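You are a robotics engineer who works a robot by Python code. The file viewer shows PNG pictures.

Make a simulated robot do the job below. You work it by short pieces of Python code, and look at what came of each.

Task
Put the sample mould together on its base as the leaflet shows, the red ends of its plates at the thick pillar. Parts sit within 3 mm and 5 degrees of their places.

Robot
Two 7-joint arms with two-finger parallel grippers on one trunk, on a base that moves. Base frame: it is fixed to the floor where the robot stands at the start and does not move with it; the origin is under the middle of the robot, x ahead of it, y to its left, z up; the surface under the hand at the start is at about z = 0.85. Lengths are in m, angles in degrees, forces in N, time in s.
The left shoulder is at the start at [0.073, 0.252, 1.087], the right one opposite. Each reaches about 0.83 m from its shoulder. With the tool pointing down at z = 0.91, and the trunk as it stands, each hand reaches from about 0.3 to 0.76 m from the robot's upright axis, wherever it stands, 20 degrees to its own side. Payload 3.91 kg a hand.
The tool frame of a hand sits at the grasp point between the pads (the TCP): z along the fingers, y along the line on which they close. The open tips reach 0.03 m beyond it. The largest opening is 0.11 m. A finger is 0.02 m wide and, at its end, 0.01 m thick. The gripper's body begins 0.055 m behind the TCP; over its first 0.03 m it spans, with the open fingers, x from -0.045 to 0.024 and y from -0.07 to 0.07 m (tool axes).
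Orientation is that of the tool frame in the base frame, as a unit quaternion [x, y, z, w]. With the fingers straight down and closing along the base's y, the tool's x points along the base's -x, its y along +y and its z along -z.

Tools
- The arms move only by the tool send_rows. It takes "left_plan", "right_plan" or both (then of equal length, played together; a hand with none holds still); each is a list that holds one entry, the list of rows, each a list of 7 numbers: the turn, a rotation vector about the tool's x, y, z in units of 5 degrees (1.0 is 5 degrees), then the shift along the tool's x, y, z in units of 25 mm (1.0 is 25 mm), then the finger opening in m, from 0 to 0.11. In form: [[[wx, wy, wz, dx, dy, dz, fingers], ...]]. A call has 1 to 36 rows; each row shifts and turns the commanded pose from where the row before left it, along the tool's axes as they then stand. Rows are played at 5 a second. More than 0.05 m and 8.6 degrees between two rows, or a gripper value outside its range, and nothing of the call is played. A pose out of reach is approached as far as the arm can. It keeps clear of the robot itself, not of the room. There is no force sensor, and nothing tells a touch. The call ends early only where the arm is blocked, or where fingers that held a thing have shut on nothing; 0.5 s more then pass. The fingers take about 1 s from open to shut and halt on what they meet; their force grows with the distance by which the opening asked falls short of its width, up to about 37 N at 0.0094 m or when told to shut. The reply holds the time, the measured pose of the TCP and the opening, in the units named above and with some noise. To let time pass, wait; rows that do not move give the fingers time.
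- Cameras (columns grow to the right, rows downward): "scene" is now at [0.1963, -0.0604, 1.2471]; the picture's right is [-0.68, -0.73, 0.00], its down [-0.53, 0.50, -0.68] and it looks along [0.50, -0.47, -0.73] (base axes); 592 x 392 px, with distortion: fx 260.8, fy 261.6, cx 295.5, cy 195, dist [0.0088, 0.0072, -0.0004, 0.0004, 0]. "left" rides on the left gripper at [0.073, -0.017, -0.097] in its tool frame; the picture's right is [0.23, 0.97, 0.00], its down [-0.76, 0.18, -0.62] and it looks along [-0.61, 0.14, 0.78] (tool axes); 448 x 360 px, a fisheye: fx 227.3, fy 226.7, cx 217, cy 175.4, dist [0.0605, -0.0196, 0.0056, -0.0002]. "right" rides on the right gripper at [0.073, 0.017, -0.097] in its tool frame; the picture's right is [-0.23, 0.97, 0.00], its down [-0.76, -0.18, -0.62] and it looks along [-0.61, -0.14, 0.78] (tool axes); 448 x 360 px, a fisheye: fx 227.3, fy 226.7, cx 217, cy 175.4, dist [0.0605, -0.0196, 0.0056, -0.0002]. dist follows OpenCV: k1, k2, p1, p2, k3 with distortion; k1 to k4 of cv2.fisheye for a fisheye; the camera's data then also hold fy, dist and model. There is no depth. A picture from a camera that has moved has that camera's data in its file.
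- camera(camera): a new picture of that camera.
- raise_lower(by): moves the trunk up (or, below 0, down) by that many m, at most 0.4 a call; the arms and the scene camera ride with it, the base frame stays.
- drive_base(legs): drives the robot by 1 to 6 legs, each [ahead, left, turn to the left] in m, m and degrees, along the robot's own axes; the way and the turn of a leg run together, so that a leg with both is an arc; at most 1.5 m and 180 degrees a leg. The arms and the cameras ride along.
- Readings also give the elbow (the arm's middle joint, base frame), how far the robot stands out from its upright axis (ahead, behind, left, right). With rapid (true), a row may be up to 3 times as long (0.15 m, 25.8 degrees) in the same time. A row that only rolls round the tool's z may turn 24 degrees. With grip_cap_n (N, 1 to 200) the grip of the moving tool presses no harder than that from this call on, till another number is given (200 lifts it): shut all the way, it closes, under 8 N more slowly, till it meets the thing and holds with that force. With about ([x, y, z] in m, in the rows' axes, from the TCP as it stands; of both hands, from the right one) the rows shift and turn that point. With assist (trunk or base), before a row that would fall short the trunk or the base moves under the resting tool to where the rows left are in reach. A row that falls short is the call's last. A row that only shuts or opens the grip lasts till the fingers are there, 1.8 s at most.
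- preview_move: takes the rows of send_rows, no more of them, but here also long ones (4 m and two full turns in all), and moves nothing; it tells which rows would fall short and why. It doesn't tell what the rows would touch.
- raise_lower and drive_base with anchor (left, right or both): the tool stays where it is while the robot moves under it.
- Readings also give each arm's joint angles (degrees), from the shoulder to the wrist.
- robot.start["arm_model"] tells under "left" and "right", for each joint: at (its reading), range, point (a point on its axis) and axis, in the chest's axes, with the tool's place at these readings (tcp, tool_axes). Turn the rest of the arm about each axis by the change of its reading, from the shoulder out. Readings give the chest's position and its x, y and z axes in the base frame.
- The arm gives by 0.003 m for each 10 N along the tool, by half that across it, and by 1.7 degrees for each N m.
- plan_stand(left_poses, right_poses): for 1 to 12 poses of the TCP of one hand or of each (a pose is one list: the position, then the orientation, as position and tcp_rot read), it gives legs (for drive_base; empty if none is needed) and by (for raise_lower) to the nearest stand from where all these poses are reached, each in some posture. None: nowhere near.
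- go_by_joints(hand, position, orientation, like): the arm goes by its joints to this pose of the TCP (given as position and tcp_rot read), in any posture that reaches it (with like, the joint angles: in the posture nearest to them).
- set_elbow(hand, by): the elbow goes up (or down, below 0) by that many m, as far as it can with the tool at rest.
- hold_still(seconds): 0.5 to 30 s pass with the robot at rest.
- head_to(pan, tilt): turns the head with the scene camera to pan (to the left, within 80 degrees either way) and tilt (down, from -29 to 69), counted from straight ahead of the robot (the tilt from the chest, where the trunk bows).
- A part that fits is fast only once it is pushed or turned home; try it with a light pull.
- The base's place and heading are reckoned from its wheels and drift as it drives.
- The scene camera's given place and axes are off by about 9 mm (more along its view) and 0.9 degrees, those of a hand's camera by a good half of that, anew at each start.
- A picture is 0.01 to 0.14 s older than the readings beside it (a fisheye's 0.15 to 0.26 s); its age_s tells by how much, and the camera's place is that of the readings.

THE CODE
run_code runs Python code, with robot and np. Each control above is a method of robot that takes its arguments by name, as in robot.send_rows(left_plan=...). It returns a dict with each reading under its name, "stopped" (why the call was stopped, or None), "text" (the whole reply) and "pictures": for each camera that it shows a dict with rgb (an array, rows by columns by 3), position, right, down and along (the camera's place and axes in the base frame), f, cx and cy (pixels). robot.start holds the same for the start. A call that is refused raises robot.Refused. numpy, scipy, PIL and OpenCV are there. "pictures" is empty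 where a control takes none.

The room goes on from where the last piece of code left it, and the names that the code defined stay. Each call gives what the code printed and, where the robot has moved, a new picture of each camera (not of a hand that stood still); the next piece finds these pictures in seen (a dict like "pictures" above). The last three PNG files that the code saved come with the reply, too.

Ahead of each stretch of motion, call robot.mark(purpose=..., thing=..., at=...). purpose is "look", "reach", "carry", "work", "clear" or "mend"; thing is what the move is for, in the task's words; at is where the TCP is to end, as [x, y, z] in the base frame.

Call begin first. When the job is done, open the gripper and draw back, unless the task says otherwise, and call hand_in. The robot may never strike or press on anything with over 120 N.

Request:
begin()

```text
The code runs in /workdir/runs/start0.
time: 0.0
left_position: [0.4288, -0.0472, 1.1903]
left_tcp_rot: [-0.001, 1.0, 0.0, 0.0]
left_grip_width: 0.1099
left_joint angles: [146.4, -0.5, -69.5, 73.0, 110.9, -115.2, 83.0]
left_elbow: [0.369, 0.2225, 1.2398]
right_position: [0.297, -0.4007, 1.1752]
right_tcp_rot: [0.001, 1.0, 0.0, 0.0]
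right_grip_width: 0.1099
right_joint angles: [41.3, 110.5, 31.5, 116.9, -49.2, 114.4, -139.9]
right_elbow: [0.0756, -0.5606, 1.2234]
trunk travel left (down, up): [-0.351, 0.164]
robot x, y, heading: [-0.0039, -0.0017, 0.1]
stands out: [0.478, 0.306, 0.314, 0.636]
chest position: [0.0559, -0.0002, 1.0976]
chest axes: [[0.8599, 0.0, -0.5104], [0.0, 1.0, 0.0], [0.5104, 0.0, 0.8599]]
head pan, tilt: [-43.1, 46.9]
at 0 s; pictures: scene, right, left
```

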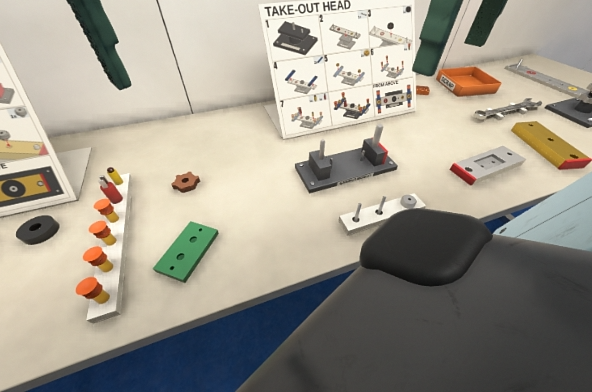

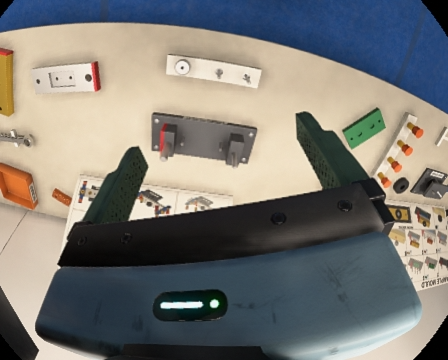

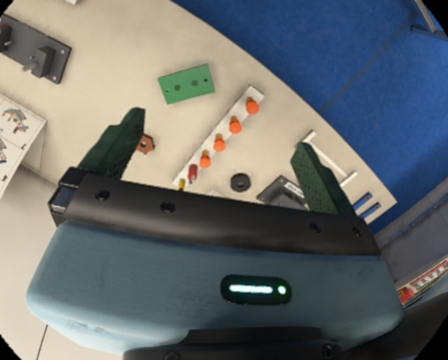

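```python
import cv2, json
from PIL import Image
s=robot.start
print(s.keys())
print(s['text'])
for k,v in s['pictures'].items():
    print(k,{a:b for a,b in v.items() if a!='rgb'})
print(s['arm_model'])
def save(p,name,scale=2,crop=None):
    im=p['rgb'] if isinstance(p,dict) else p
    if crop: im=im[crop[1]:crop[3],crop[0]:crop[2]]
    im=cv2.resize(np.asarray(im),None,fx=scale,fy=scale,interpolation=cv2.INTER_CUBIC)
    Image.fromarray(im).save(name)
save(s['pictures']['scene'],'a.png',2.5)
save(s['pictures']['right'],'b.png',3)
save(s['pictures']['left'],'c.png',3)
```

```text
dict_keys(['stopped', 'text', 'time', 'left_position', 'left_tcp_rot', 'left_grip_width', 'left_joint angles', 'left_elbow', 'right_position', 'right_tcp_rot', 'right_grip_width', 'right_joint angles', 'right_elbow', 'trunk travel left (down, up)', 'robot x, y, heading', 'stands out', 'chest position', 'chest axes', 'head pan, tilt', 'pictures', 'arm_model'])
time: 0.0
left_position: [0.4288, -0.0472, 1.1903]
left_tcp_rot: [-0.001, 1.0, 0.0, 0.0]
left_grip_width: 0.1099
left_joint angles: [146.4, -0.5, -69.5, 73.0, 110.9, -115.2, 83.0]
left_elbow: [0.369, 0.2225, 1.2398]
right_position: [0.297, -0.4007, 1.1752]
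right_tcp_rot: [0.001, 1.0, 0.0, 0.0]
right_grip_width: 0.1099
right_joint angles: [41.3, 110.5, 31.5, 116.9, -49.2, 114.4, -139.9]
right_elbow: [0.0756, -0.5606, 1.2234]
trunk travel left (down, up): [-0.351, 0.164]
robot x, y, heading: [-0.0039, -0.0017, 0.1]
stands out: [0.478, 0.306, 0.314, 0.636]
chest position: [0.0559, -0.0002, 1.0976]
chest axes: [[0.8599, 0.0, -0.5104], [0.0, 1.0, 0.0], [0.5104, 0.0, 0.8599]]
head pan, tilt: [-43.1, 46.9]
scene {'position': array([ 0.1963, -0.0604,  1.2471]), 'right': array([-0.6827, -0.7307,  0.    ]), 'down': array([-0.5334,  0.4984, -0.6835]), 'along': array([ 0.4994, -0.4666, -0.73  ]), 'f': 260.8, 'cx': 295.5, 'cy': 195.0, 'fy': 261.6, 'dist': array([ 0.0088,  0.0072, -0.0004,  0.0004,  0.    ]), 'model': 'radial', 'age_s': 0.028}
right {'position': array([ 0.2231, -0.3837,  1.2724]), 'right': array([ 2.273e-01,  9.738e-01, -1.000e-04]), 'down': array([ 0.7619, -0.1778,  0.6229]), 'along': array([ 0.6066, -0.1417, -0.7823]), 'f': 227.3, 'cx': 217.0, 'cy': 175.4, 'fy': 226.7, 'dist': array([ 0.0605, -0.0196,  0.0056, -0.0002]), 'model': 'fisheye', 'age_s': 0.22}
left {'position': array([ 0.3565, -0.0644,  1.2866]), 'right': array([-2.277e-01,  9.738e-01, -4.000e-04]), 'down': array([0.7623, 0.1785, 0.6221]), 'along': array([ 0.6058,  0.1414, -0.783 ]), 'f': 227.3, 'cx': 217.0, 'cy': 175.4, 'fy': 226.7, 'dist': array([ 0.0605, -0.0196,  0.0056, -0.0002]), 'model': 'fisheye', 'age_s': 0.174}
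{'left': {'at': [146.37, -0.51, -69.48, 73.0, 110.95, -115.17, 83.04], 'range': [[-66.0, 170.0], [-23.0, 147.0], [-147.0, 147.0], [2.0, 144.0], [-164.0, 164.0], [-115.0, 115.0], [-172.0, 172.0]], 'point': [[0.02, 0.182, 0.0], [0.02, 0.252, 0.0], [0.0753, 0.2511, 0.0831], [0.1954, 0.2209, 0.2827], [0.2019, 0.1406, 0.3465], [0.1765, -0.047, 0.4347], [0.2046, -0.047, 0.3874]], 'axis': [[0.0, -1.0, 0.0], [-0.8326, 0.0, 0.5538], [-0.5538, 0.0089, -0.8326], [0.7781, -0.3506, -0.5213], [0.1216, 0.8982, -0.4225], [-0.8537, -0.1224, -0.5061], [-0.51, 0.0002, 0.8602]], 'slides': [False, False, False, False, False, False, False], 'tcp': [0.2734, -0.0471, 0.2713], 'tool_axes': [[-0.8602, -0.0012, -0.51], [-0.0009, 1.0, -0.0008], [0.51, -0.0002, -0.8602]]}, 'right': {'at': [41.3, 110.54, 31.46, 116.86, -49.17, 114.37, -139.94], 'range': [[-66.0, 170.0], [-23.0, 147.0], [-147.0, 147.0], [2.0, 144.0], [-164.0, 164.0], [-115.0, 115.0], [-172.0, 172.0]], 'point': [[0.02, -0.182, 0.0], [0.02, -0.252, 0.0], [-0.0031, -0.3455, 0.0263], [-0.0475, -0.5582, 0.1156], [-0.0112, -0.5231, 0.2051], [0.07, -0.4006, 0.3536], [0.0981, -0.4006, 0.3063]], 'axis': [[0.0, -1.0, 0.0], [-0.7513, 0.0, -0.66], [-0.2315, -0.9364, 0.2636], [-0.9193, 0.2992, 0.2557], [0.3886, 0.5864, 0.7107], [-0.5535, 0.7652, -0.3287], [0.5107, 0.0001, -0.8598]], 'slides': [False, False, False, False, False, False, False], 'tcp': [0.167, -0.4006, 0.1902], 'tool_axes': [[-0.8598, -0.0003, -0.5107], [-0.0003, 1.0, -0.0001], [0.5107, 0.0001, -0.8598]]}}
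at 0 s; pictures: a.png, b.png, c.png
```

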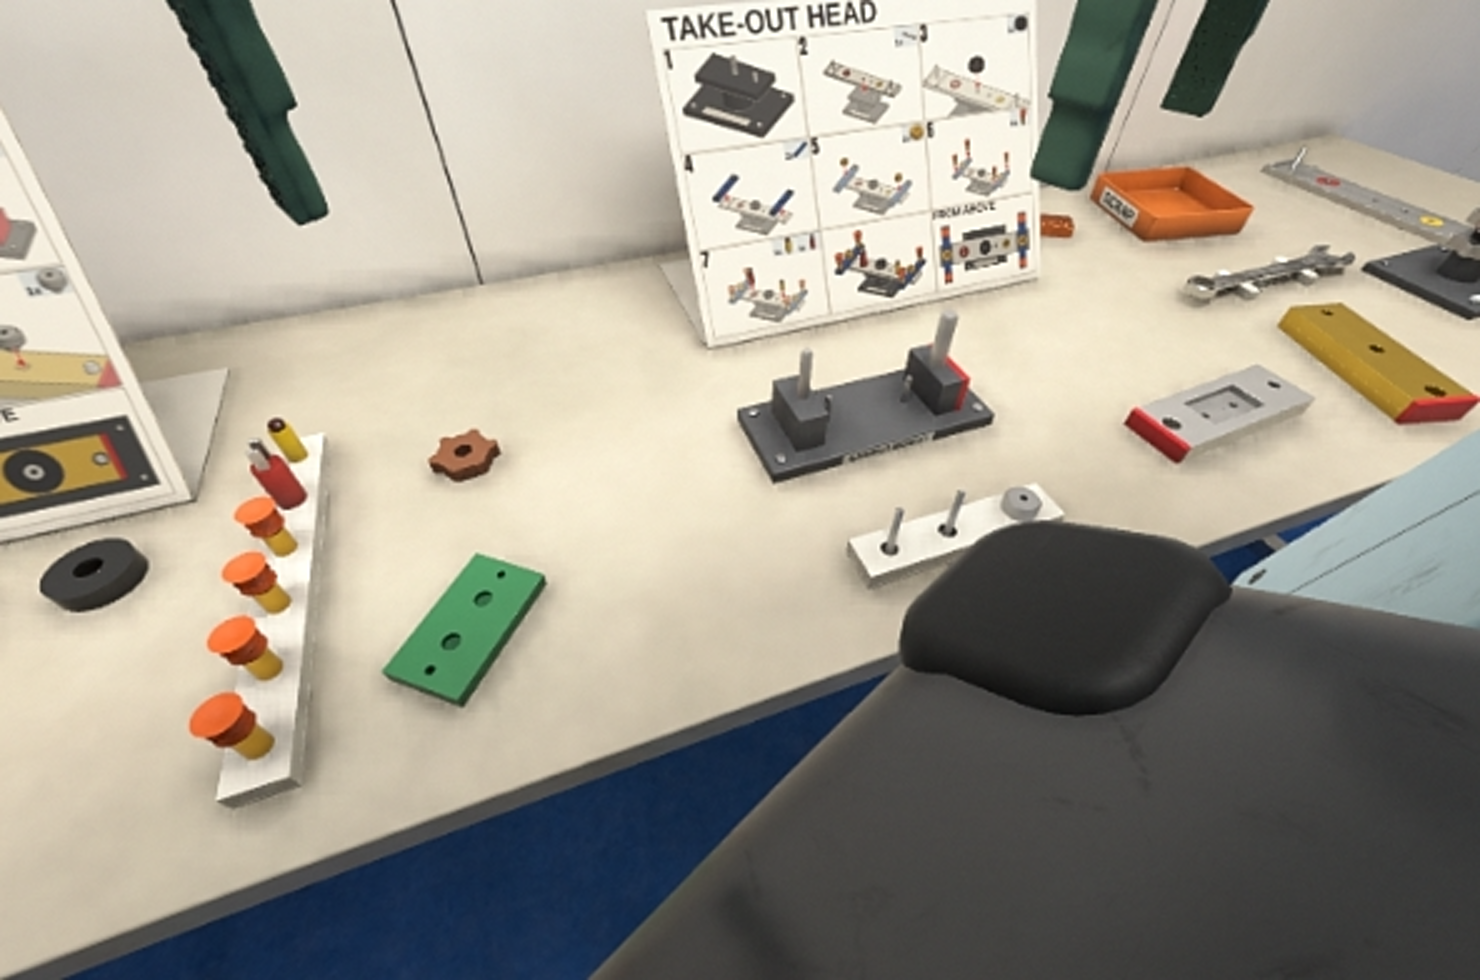

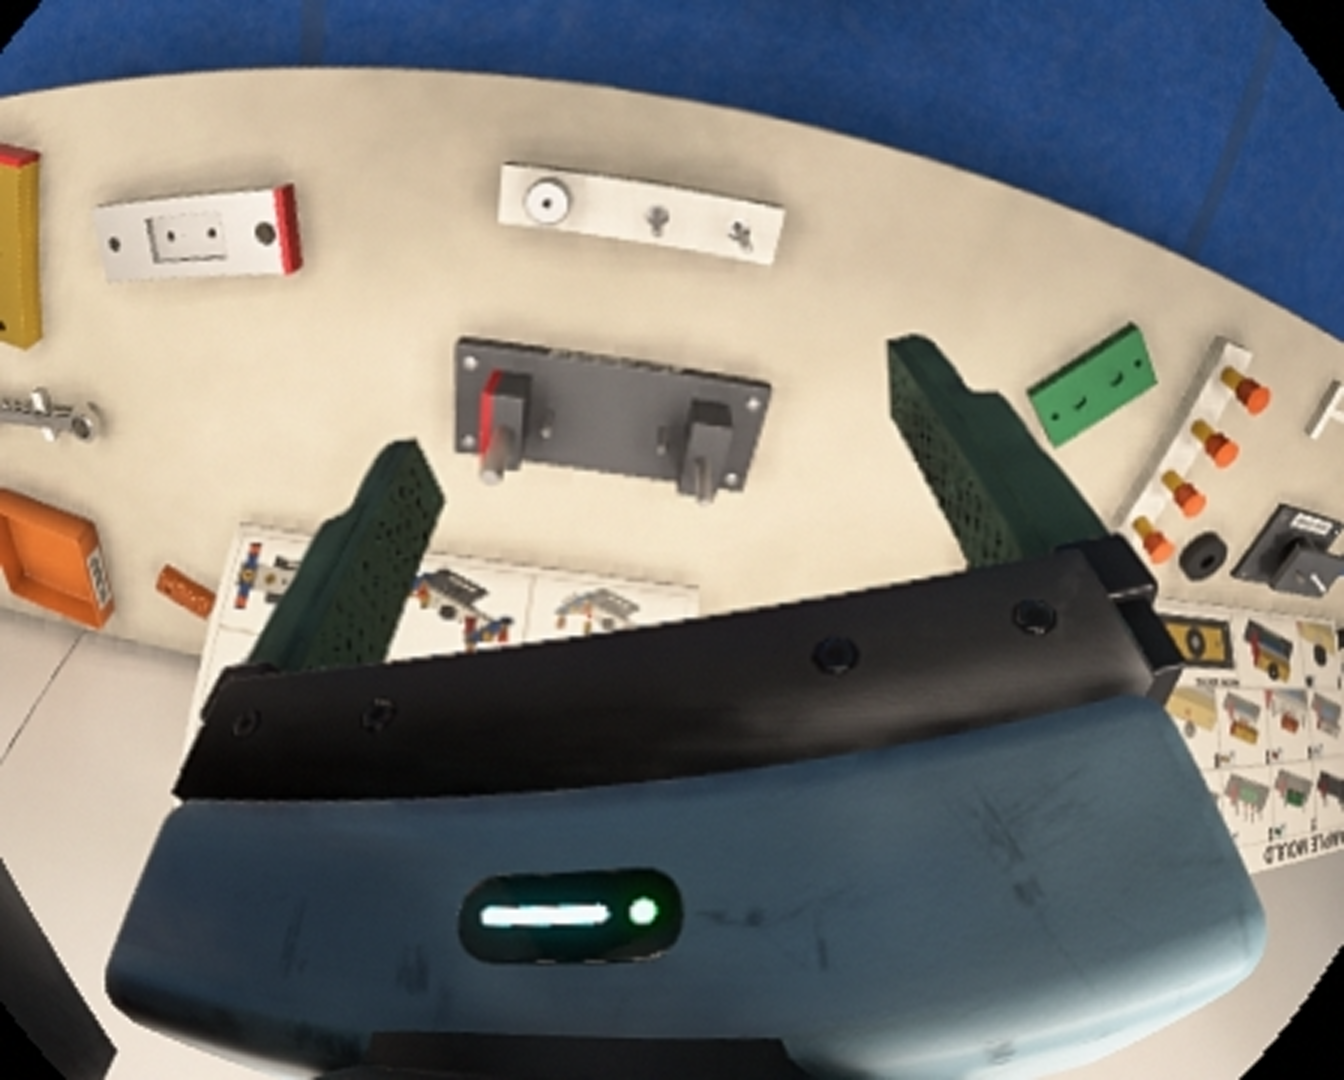

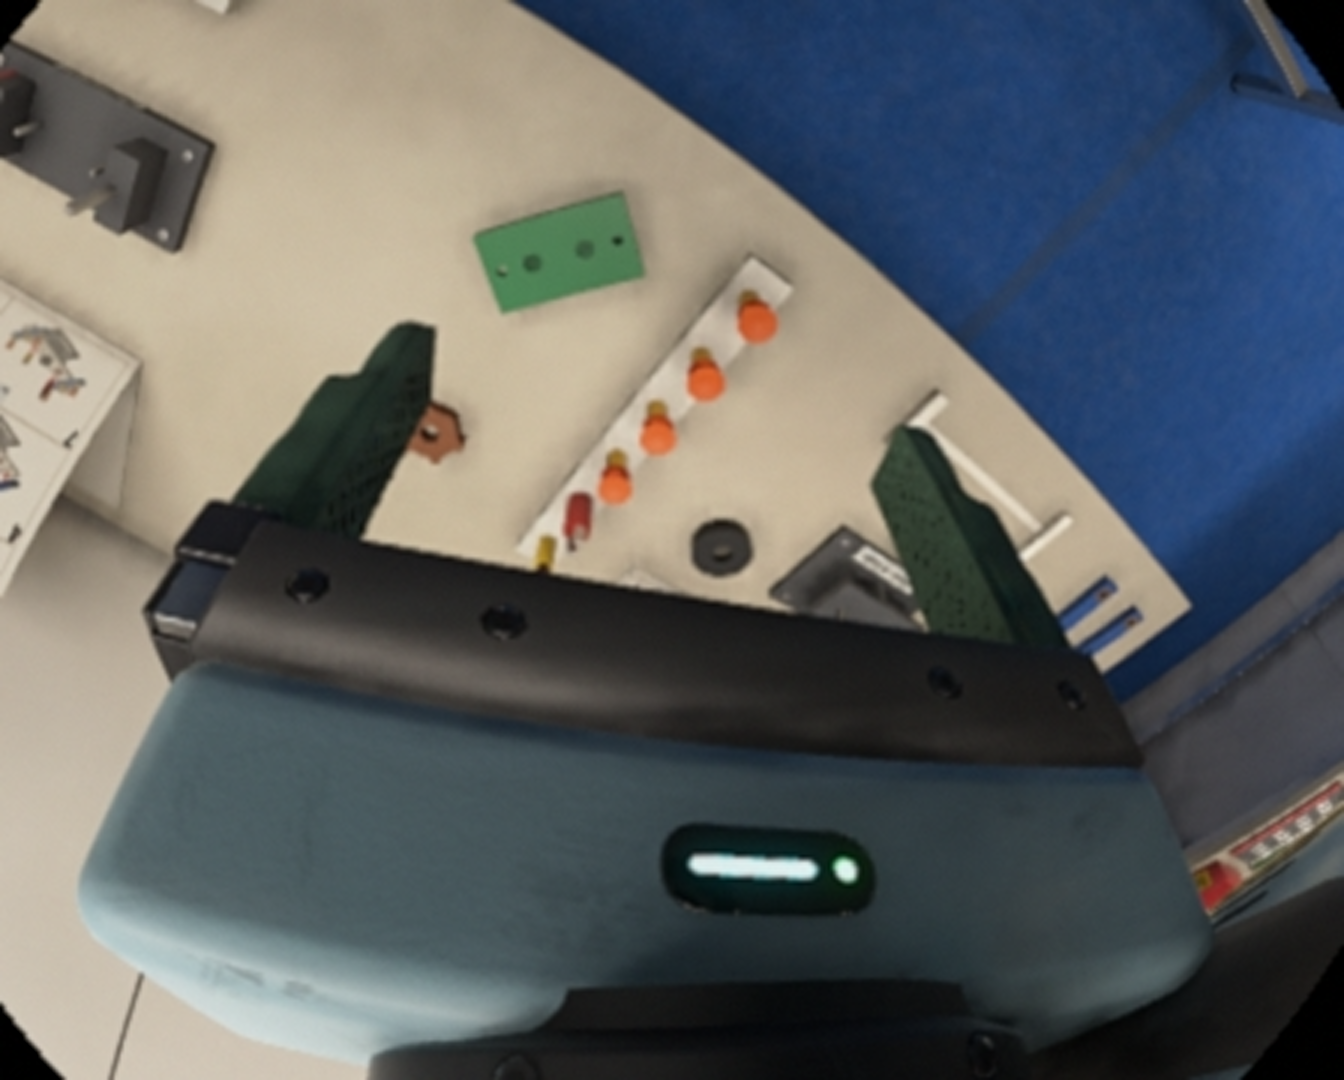

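```python
S0=s['pictures']
robot.mark(purpose="look",thing="leaflet",at=s['left_position'])
r=robot.head_to(pan=10,tilt=35)
print(r['text'])
print(r['pictures'].keys())
p=r['pictures'].get('scene') or robot.camera(camera='scene')['pictures']['scene']
S1=p
save(p,'a.png',2.5)
```

```text
time: 1.8
left_position: [0.4288, -0.0472, 1.1903]
left_tcp_rot: [-0.001, 1.0, 0.0, 0.0]
left_grip_width: 0.1099
left_joint angles: [146.4, -0.5, -69.5, 73.0, 110.9, -115.2, 83.0]
left_elbow: [0.369, 0.2225, 1.2398]
right_position: [0.297, -0.4007, 1.1752]
right_tcp_rot: [0.001, 1.0, 0.0, 0.0]
right_grip_width: 0.1099
right_joint angles: [41.3, 110.5, 31.5, 116.9, -49.2, 114.4, -139.9]
right_elbow: [0.0756, -0.5606, 1.2234]
trunk travel left (down, up): [-0.351, 0.164]
robot x, y, heading: [-0.0039, -0.0017, 0.1]
stands out: [0.478, 0.306, 0.314, 0.636]
chest position: [0.0559, -0.0002, 1.0976]
chest axes: [[0.8599, 0.0, -0.5104], [0.0, 1.0, 0.0], [0.5104, 0.0, 0.8599]]
head pan, tilt: [10.0, 35.0]
dict_keys([])
at 2 s; pictures: scene, a.png
```

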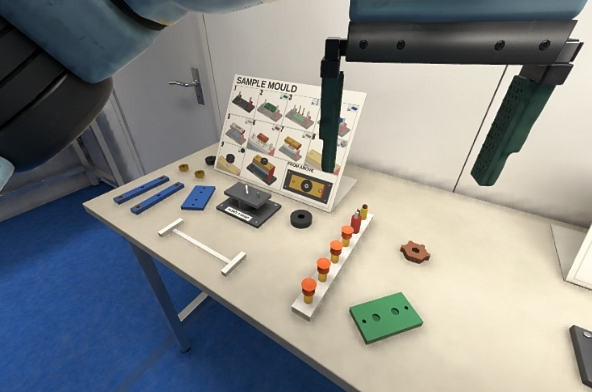

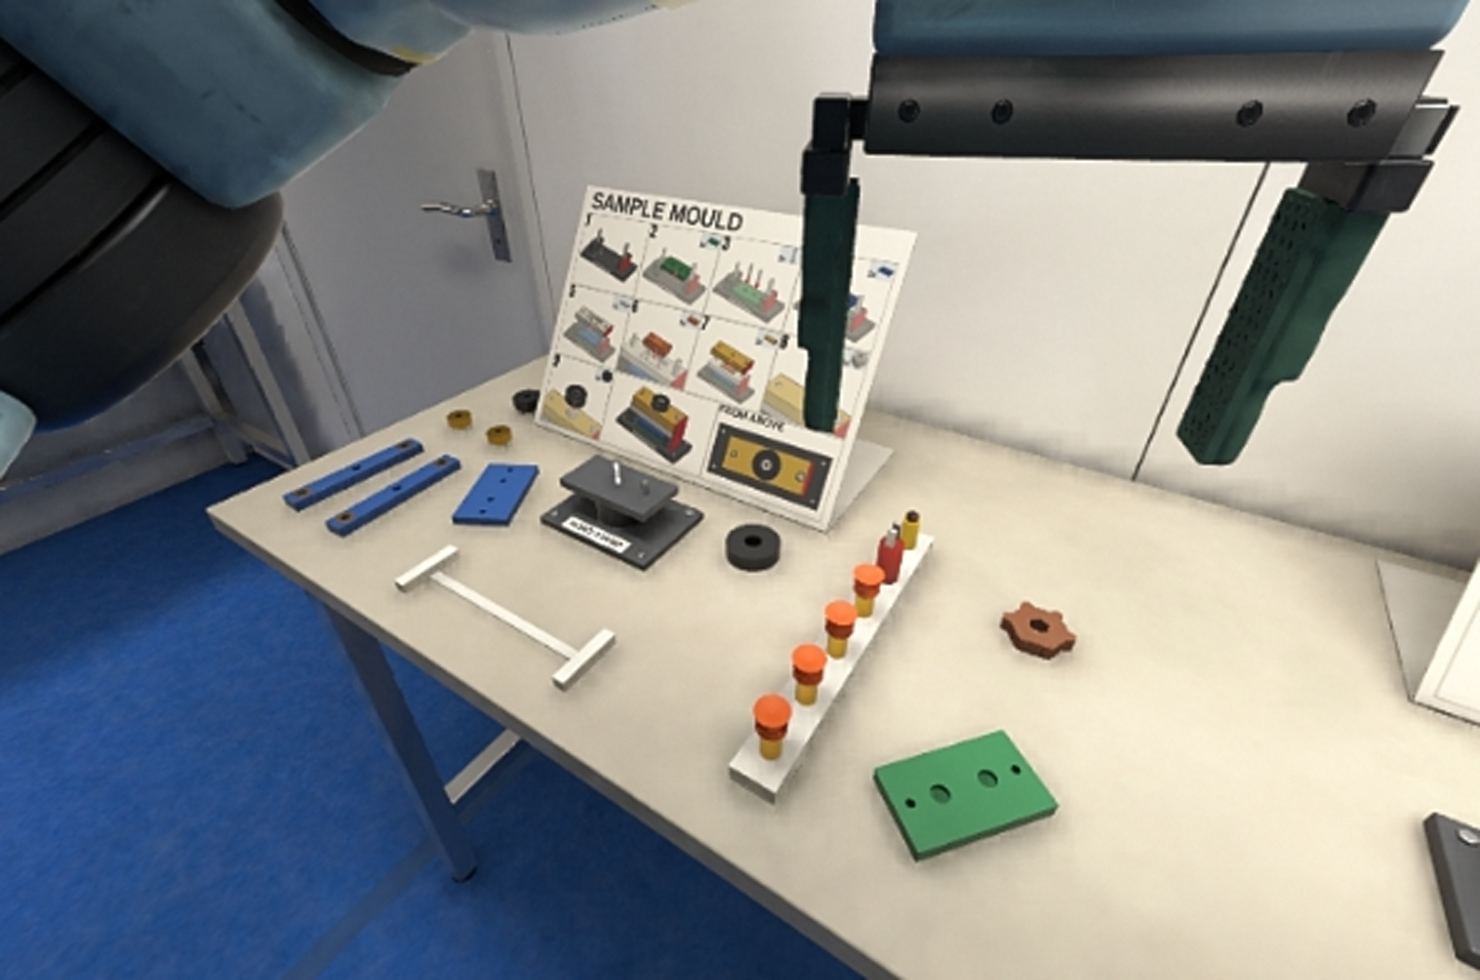

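```python
from scipy.spatial.transform import Rotation as R
def camR(p): return np.array([p['right'],p['down'],p['along']]).T
def ray(p,uv):
    uv=np.asarray(uv,float).reshape(-1,1,2)
    K=np.array([[p['f'],0,p['cx']],[0,p['fy'],p['cy']],[0,0,1]])
    if p['model']=='fisheye': n=cv2.fisheye.undistortPoints(uv,K,np.asarray(p['dist'],float))
    else: n=cv2.undistortPoints(uv,K,np.asarray(p['dist'],float))
    n=n.reshape(-1,2); d=np.c_[n,np.ones(len(n))]@camR(p).T
    return d/np.linalg.norm(d,axis=1,keepdims=True)
def hit(p,uv,z):
    d=ray(p,uv); o=np.asarray(p['position']); t=(z-o[2])/d[:,2]
    return (o+d*t[:,None]).squeeze()
def proj(p,X):
    X=np.asarray(X,float).reshape(-1,3); c=(X-np.asarray(p['position']))@camR(p)
    k=p['dist']
    if p['model']=='fisheye':
        rr=np.hypot(c[:,0],c[:,1])+1e-12; th=np.arctan2(rr,c[:,2])
        td=th*(1+k[0]*th**2+k[1]*th**4+k[2]*th**6+k[3]*th**8)
        x=td*c[:,0]/rr; y=td*c[:,1]/rr
        bad=th>1.5
    else:
        bad=c[:,2]<1e-3
        zz=np.where(bad,1,c[:,2]); a=c[:,0]/zz; b=c[:,1]/zz; r2=a*a+b*b
        f=1+k[0]*r2+k[1]*r2**2+k[4]*r2**3
        x=a*f+2*k[2]*a*b+k[3]*(r2+2*a*a); y=b*f+k[2]*(r2+2*b*b)+2*k[3]*a*b
    uv=np.c_[p['f']*x+p['cx'],p['fy']*y+p['cy']]
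    uv[bad]=-1e4
    return uv
def warp(p,o,eu,ev,nu,nv):
    U,V=np.meshgrid(np.arange(nu),np.arange(nv))
    X=np.asarray(o)+U[...,None]*np.asarray(eu)+V[...,None]*np.asarray(ev)
    uv=proj(p,X.reshape(-1,3)).reshape(nv,nu,2).astype(np.float32)
    return cv2.remap(np.asarray(p['rgb']),uv[...,0],uv[...,1],cv2.INTER_CUBIC)
def ortho(p,x0,x1,y0,y1,z,res,grid=0.1,name=None):
    # up = +x, left = +y
    nv=int(round((x1-x0)/res)); nu=int(round((y1-y0)/res))
    im=warp(p,[x1,y1,z],[0,-res,0],[-res,0,0],nu,nv).copy()
    if grid:
        ov=im.copy()
        for x in np.arange(np.ceil(x0/grid)*grid,x1,grid):
            v=int(round((x1-x)/res)); cv2.line(ov,(0,v),(nu,v),(0,200,255),1); cv2.putText(ov,'%.2f'%x,(2,v-2),0,0.45,(255,0,255),1)
        for y in np.arange(np.ceil(y0/grid)*grid,y1,grid):
            u=int(round((y1-y)/res)); cv2.line(ov,(u,0),(u,nv),(0,200,255),1); cv2.putText(ov,'%.2f'%y,(u+2,12),0,0.45,(255,0,255),1)
        im=cv2.addWeighted(im,0.45,ov,0.55,0)
    if name: Image.fromarray(im).save(name)
    return im
def snap(cam,n=4):
    ps=[robot.camera(camera=cam)['pictures'][cam] for i in range(n)]
    p=dict(ps[-1]); p['rgb']=np.clip(np.mean([q['rgb'].astype(float) for q in ps],0)+0.5,0,255).astype(np.uint8)
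    return p
S1=snap('scene',6)
save(S1,'a.png',7,(200,65,380,220))
ortho(S1,0.2,1.3,-0.4,0.8,0.85,0.001,name='b.png')
ortho(S0['scene'],-0.3,0.9,-1.2,0.2,0.85,0.001,name='c.png')
print(robot.camera(camera='scene')['time'])
```

```text
Traceback (most recent call last):
  File "code3", line 56, in <module>
    print(robot.camera(camera='scene')['time'])
          ~~~~~~~~~~~~~~~~~~~~~~~~~~~~^^^^^^^^
KeyError: 'time'
at 2 s; pictures: a.png, b.png, c.png
```

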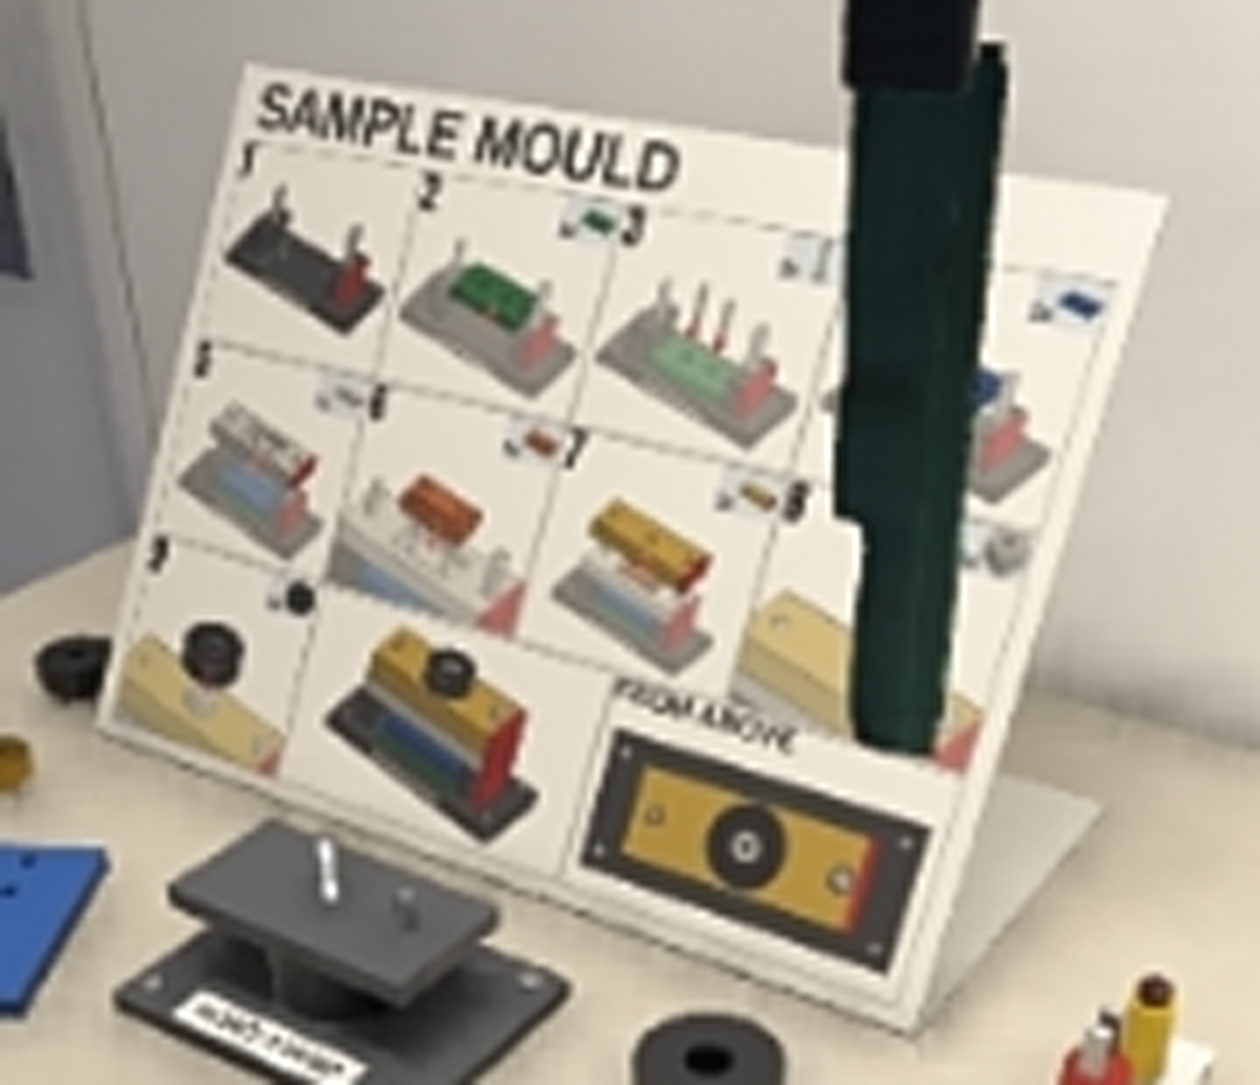

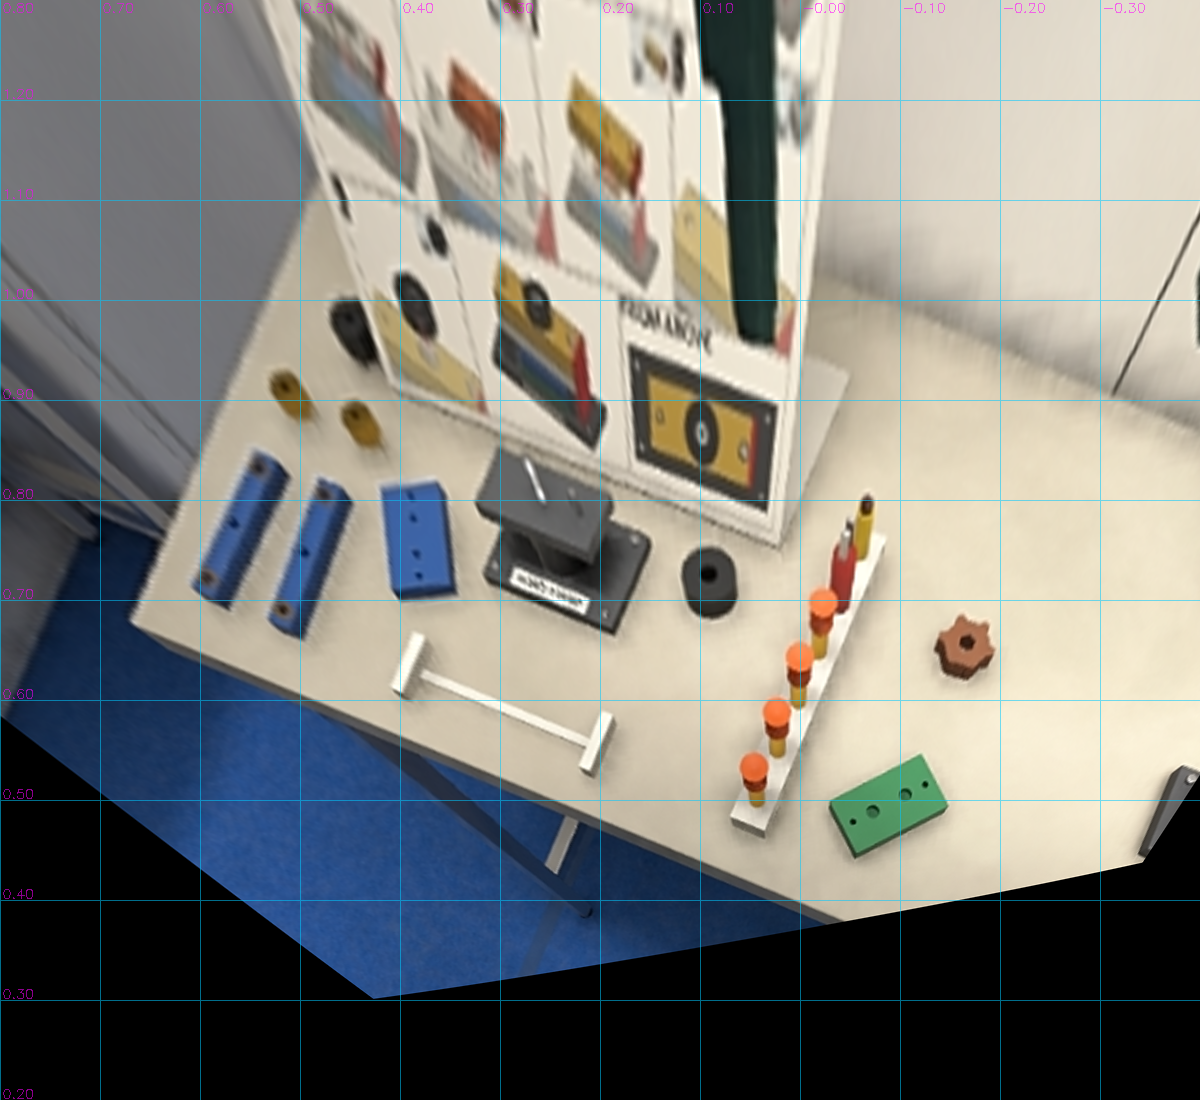

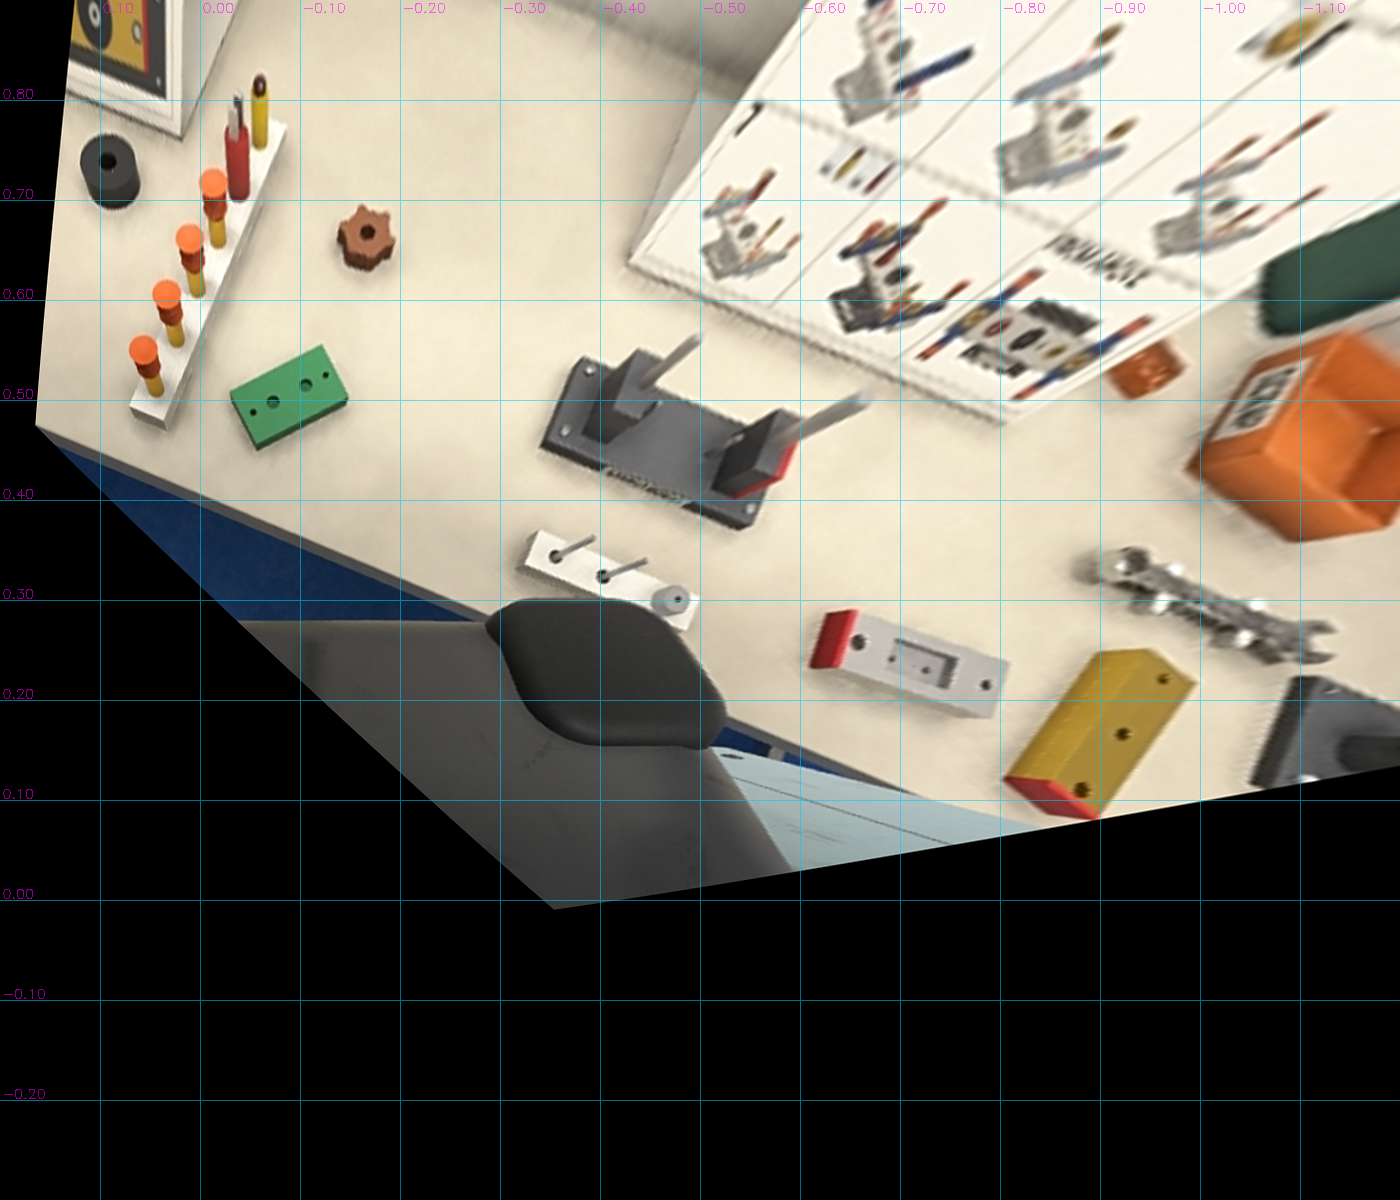

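```python
R0=snap('right',8); L0=snap('left',8)
save(R0,'a.png',9,(140,45,275,180))
save(S0['scene'],'b.png',9,(285,115,435,245))
save(S0['scene'],'c.png',7,(405,55,592,195))
```

```text
at 2 s; pictures: a.png, b.png, c.png
```

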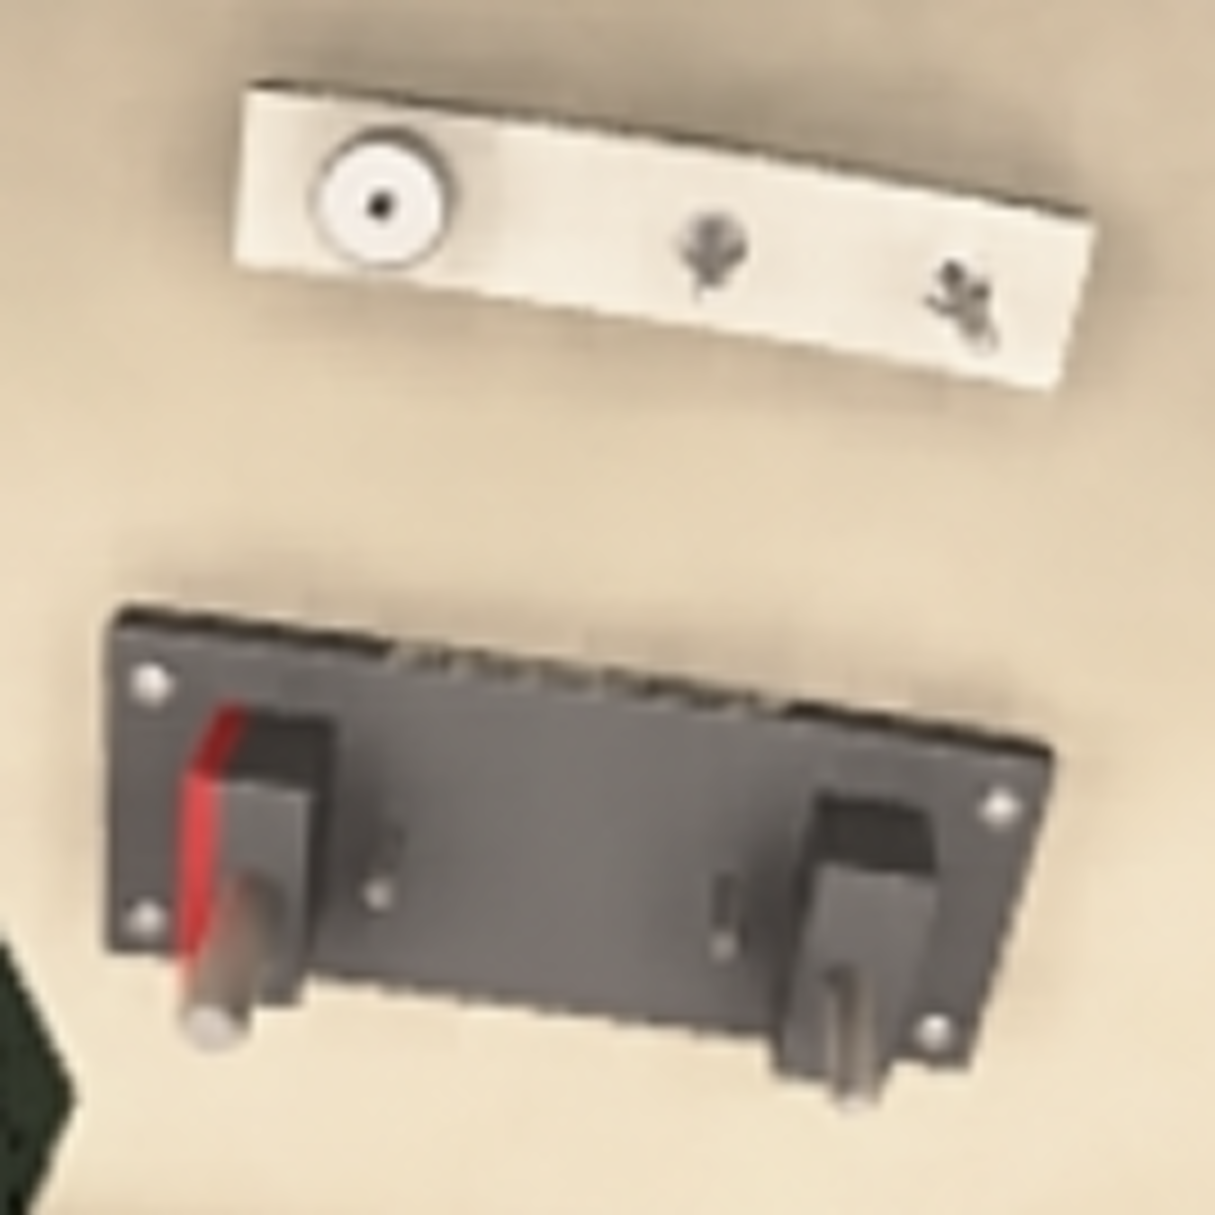

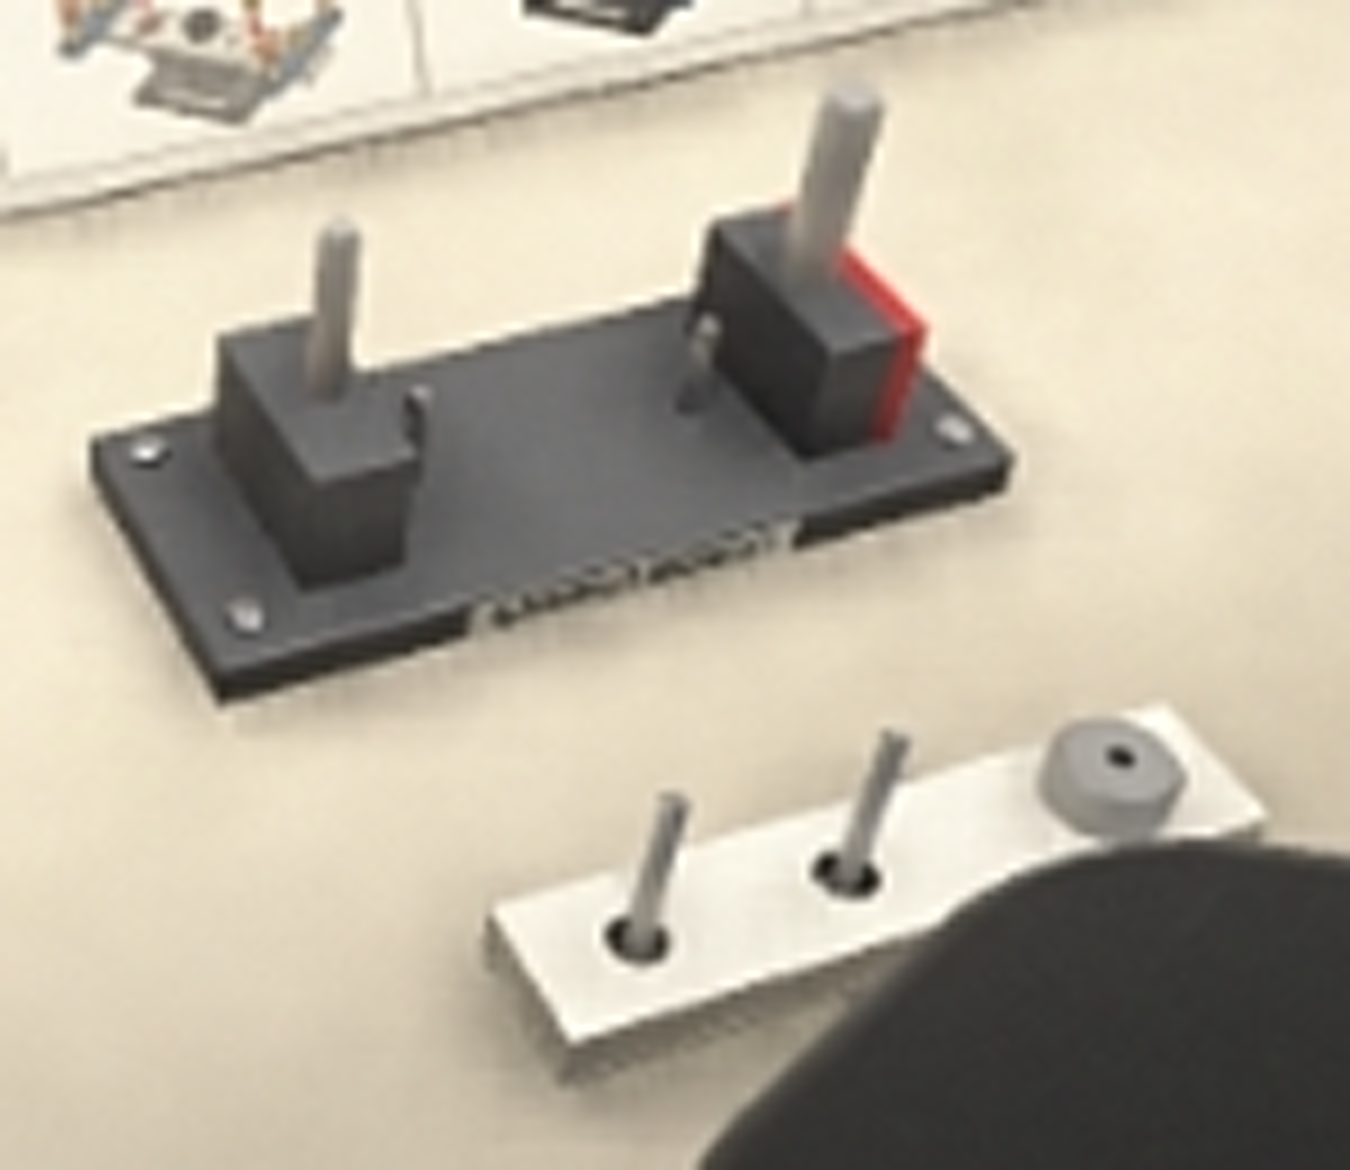

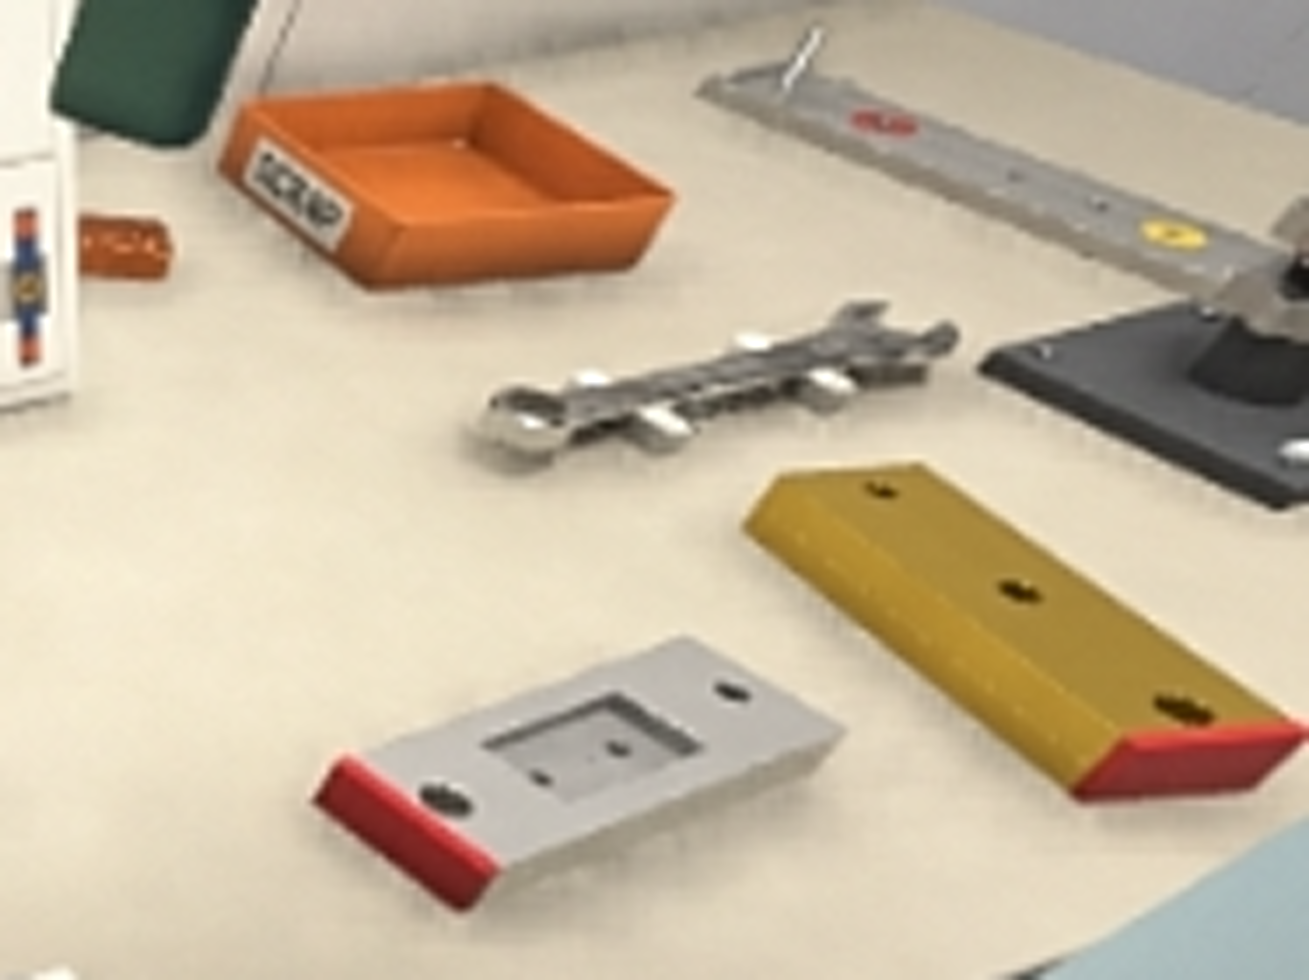

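```python
def cp(X,Y,x0,y0,s): return [x0+(X+0.5)/s-0.5,y0+(Y+0.5)/s-0.5]
def tri(obs):
    A=np.zeros((3,3)); b=np.zeros(3)
    for p,uv in obs:
        d=ray(p,uv)[0]; M=np.eye(3)-np.outer(d,d); A+=M; b+=M@np.asarray(p['position'])
    X=np.linalg.solve(A,b)
    return X,[np.round(proj(p,X)[0]-uv,1) for p,uv in obs]
np.set_printoptions(precision=4,suppress=True,linewidth=160)
pairs={'scrFR':((150,682),(955,430)),'scrFL':((998,805),(245,615)),'scrBL':((933,1027),(148,450)),
'thick top':((212,1025),(855,100)),'thin top':((858,1098),(340,228)),'gR':((378,893),(706,322)),'gL':((722,945),(420,394)),
'blkR front inner':((312,792),(835,350)),'blkL front outer':((935,878),(318,482)),'blkL front inner':((818,866),(418,458)),'bush':((380,205),(1120,757)),
'rack FL':((1097,222),(572,1040)),'rack BL':((1053,390),(492,910)),'rack BR':((237,262),(1165,705)),'pinL':((980,330),(675,803)),'pinR':((712,275),(893,742)),
'baseFL':((1053,762),(222,678)),'baseFR':((108,628),(1015,458)),'baseBL':((968,1070),(92,440))}
for k,(a,b) in pairs.items():
    X,e=tri([(R0,cp(*a,140,45,9)),(S0['scene'],cp(*b,285,115,9))]); print(k,X,e)
save(L0,'a.png',8,(145,50,300,200))
save(R0,'b.png',8,(330,90,448,300))
save(S1,'c.png',8,(170,140,330,240))
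```

```text
scrFR [ 0.3863 -0.5487  0.85  ] [array([0.9, 2.2]), array([1.7, 1.3])]
scrFL [ 0.4654 -0.3654  0.8475] [array([0.8, 2.4]), array([1.7, 1.8])]
scrBL [ 0.5259 -0.391   0.8468] [array([0.8, 2.3]), array([1.6, 1.8])]
thick top [ 0.4298 -0.5318  0.9345] [array([0.9, 2.5]), array([1.6, 1.6])]
thin top [ 0.4823 -0.4078  0.9298] [array([0.9, 2.7]), array([1.7, 2. ])]
gR [ 0.4406 -0.507   0.8754] [array([0.9, 2.5]), array([1.7, 1.7])]
gL [ 0.4739 -0.4346  0.8723] [array([0.8, 2.4]), array([1.6, 1.7])]
blkR front inner [ 0.4067 -0.51    0.885 ] [array([0.8, 2.2]), array([1.6, 1.4])]
blkL front outer [ 0.4615 -0.3834  0.8817] [array([0.8, 2.5]), array([1.7, 1.8])]
blkL front inner [ 0.4528 -0.4083  0.8805] [array([0.7, 2.2]), array([1.5, 1.6])]
bush [ 0.2932 -0.4621  0.8645] [array([0.9, 2.2]), array([1.9, 1.2])]
rack FL [ 0.3315 -0.324   0.8508] [array([0.8, 2.3]), array([2. , 1.6])]
rack BL [ 0.3656 -0.3386  0.8498] [array([0.7, 2. ]), array([1.6, 1.4])]
rack BR [ 0.2981 -0.4962  0.8531] [array([0.8, 1.9]), array([1.7, 1. ])]
pinL [ 0.3379 -0.3547  0.8943] [array([1. , 2.9]), array([2.3, 1.9])]
pinR [ 0.3176 -0.401   0.8938] [array([1.2, 3.1]), array([2.6, 1.8])]
baseFL [ 0.4591 -0.3507  0.8416] [array([0.7, 2. ]), array([1.5, 1.5])]
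baseFR [ 0.3716 -0.5546  0.8467] [array([0.8, 2. ]), array([1.6, 1.1])]
baseBL [ 0.5412 -0.3844  0.8453] [array([0.6, 1.9]), array([1.3, 1.5])]
at 2 s; pictures: a.png, b.png, c.png
```

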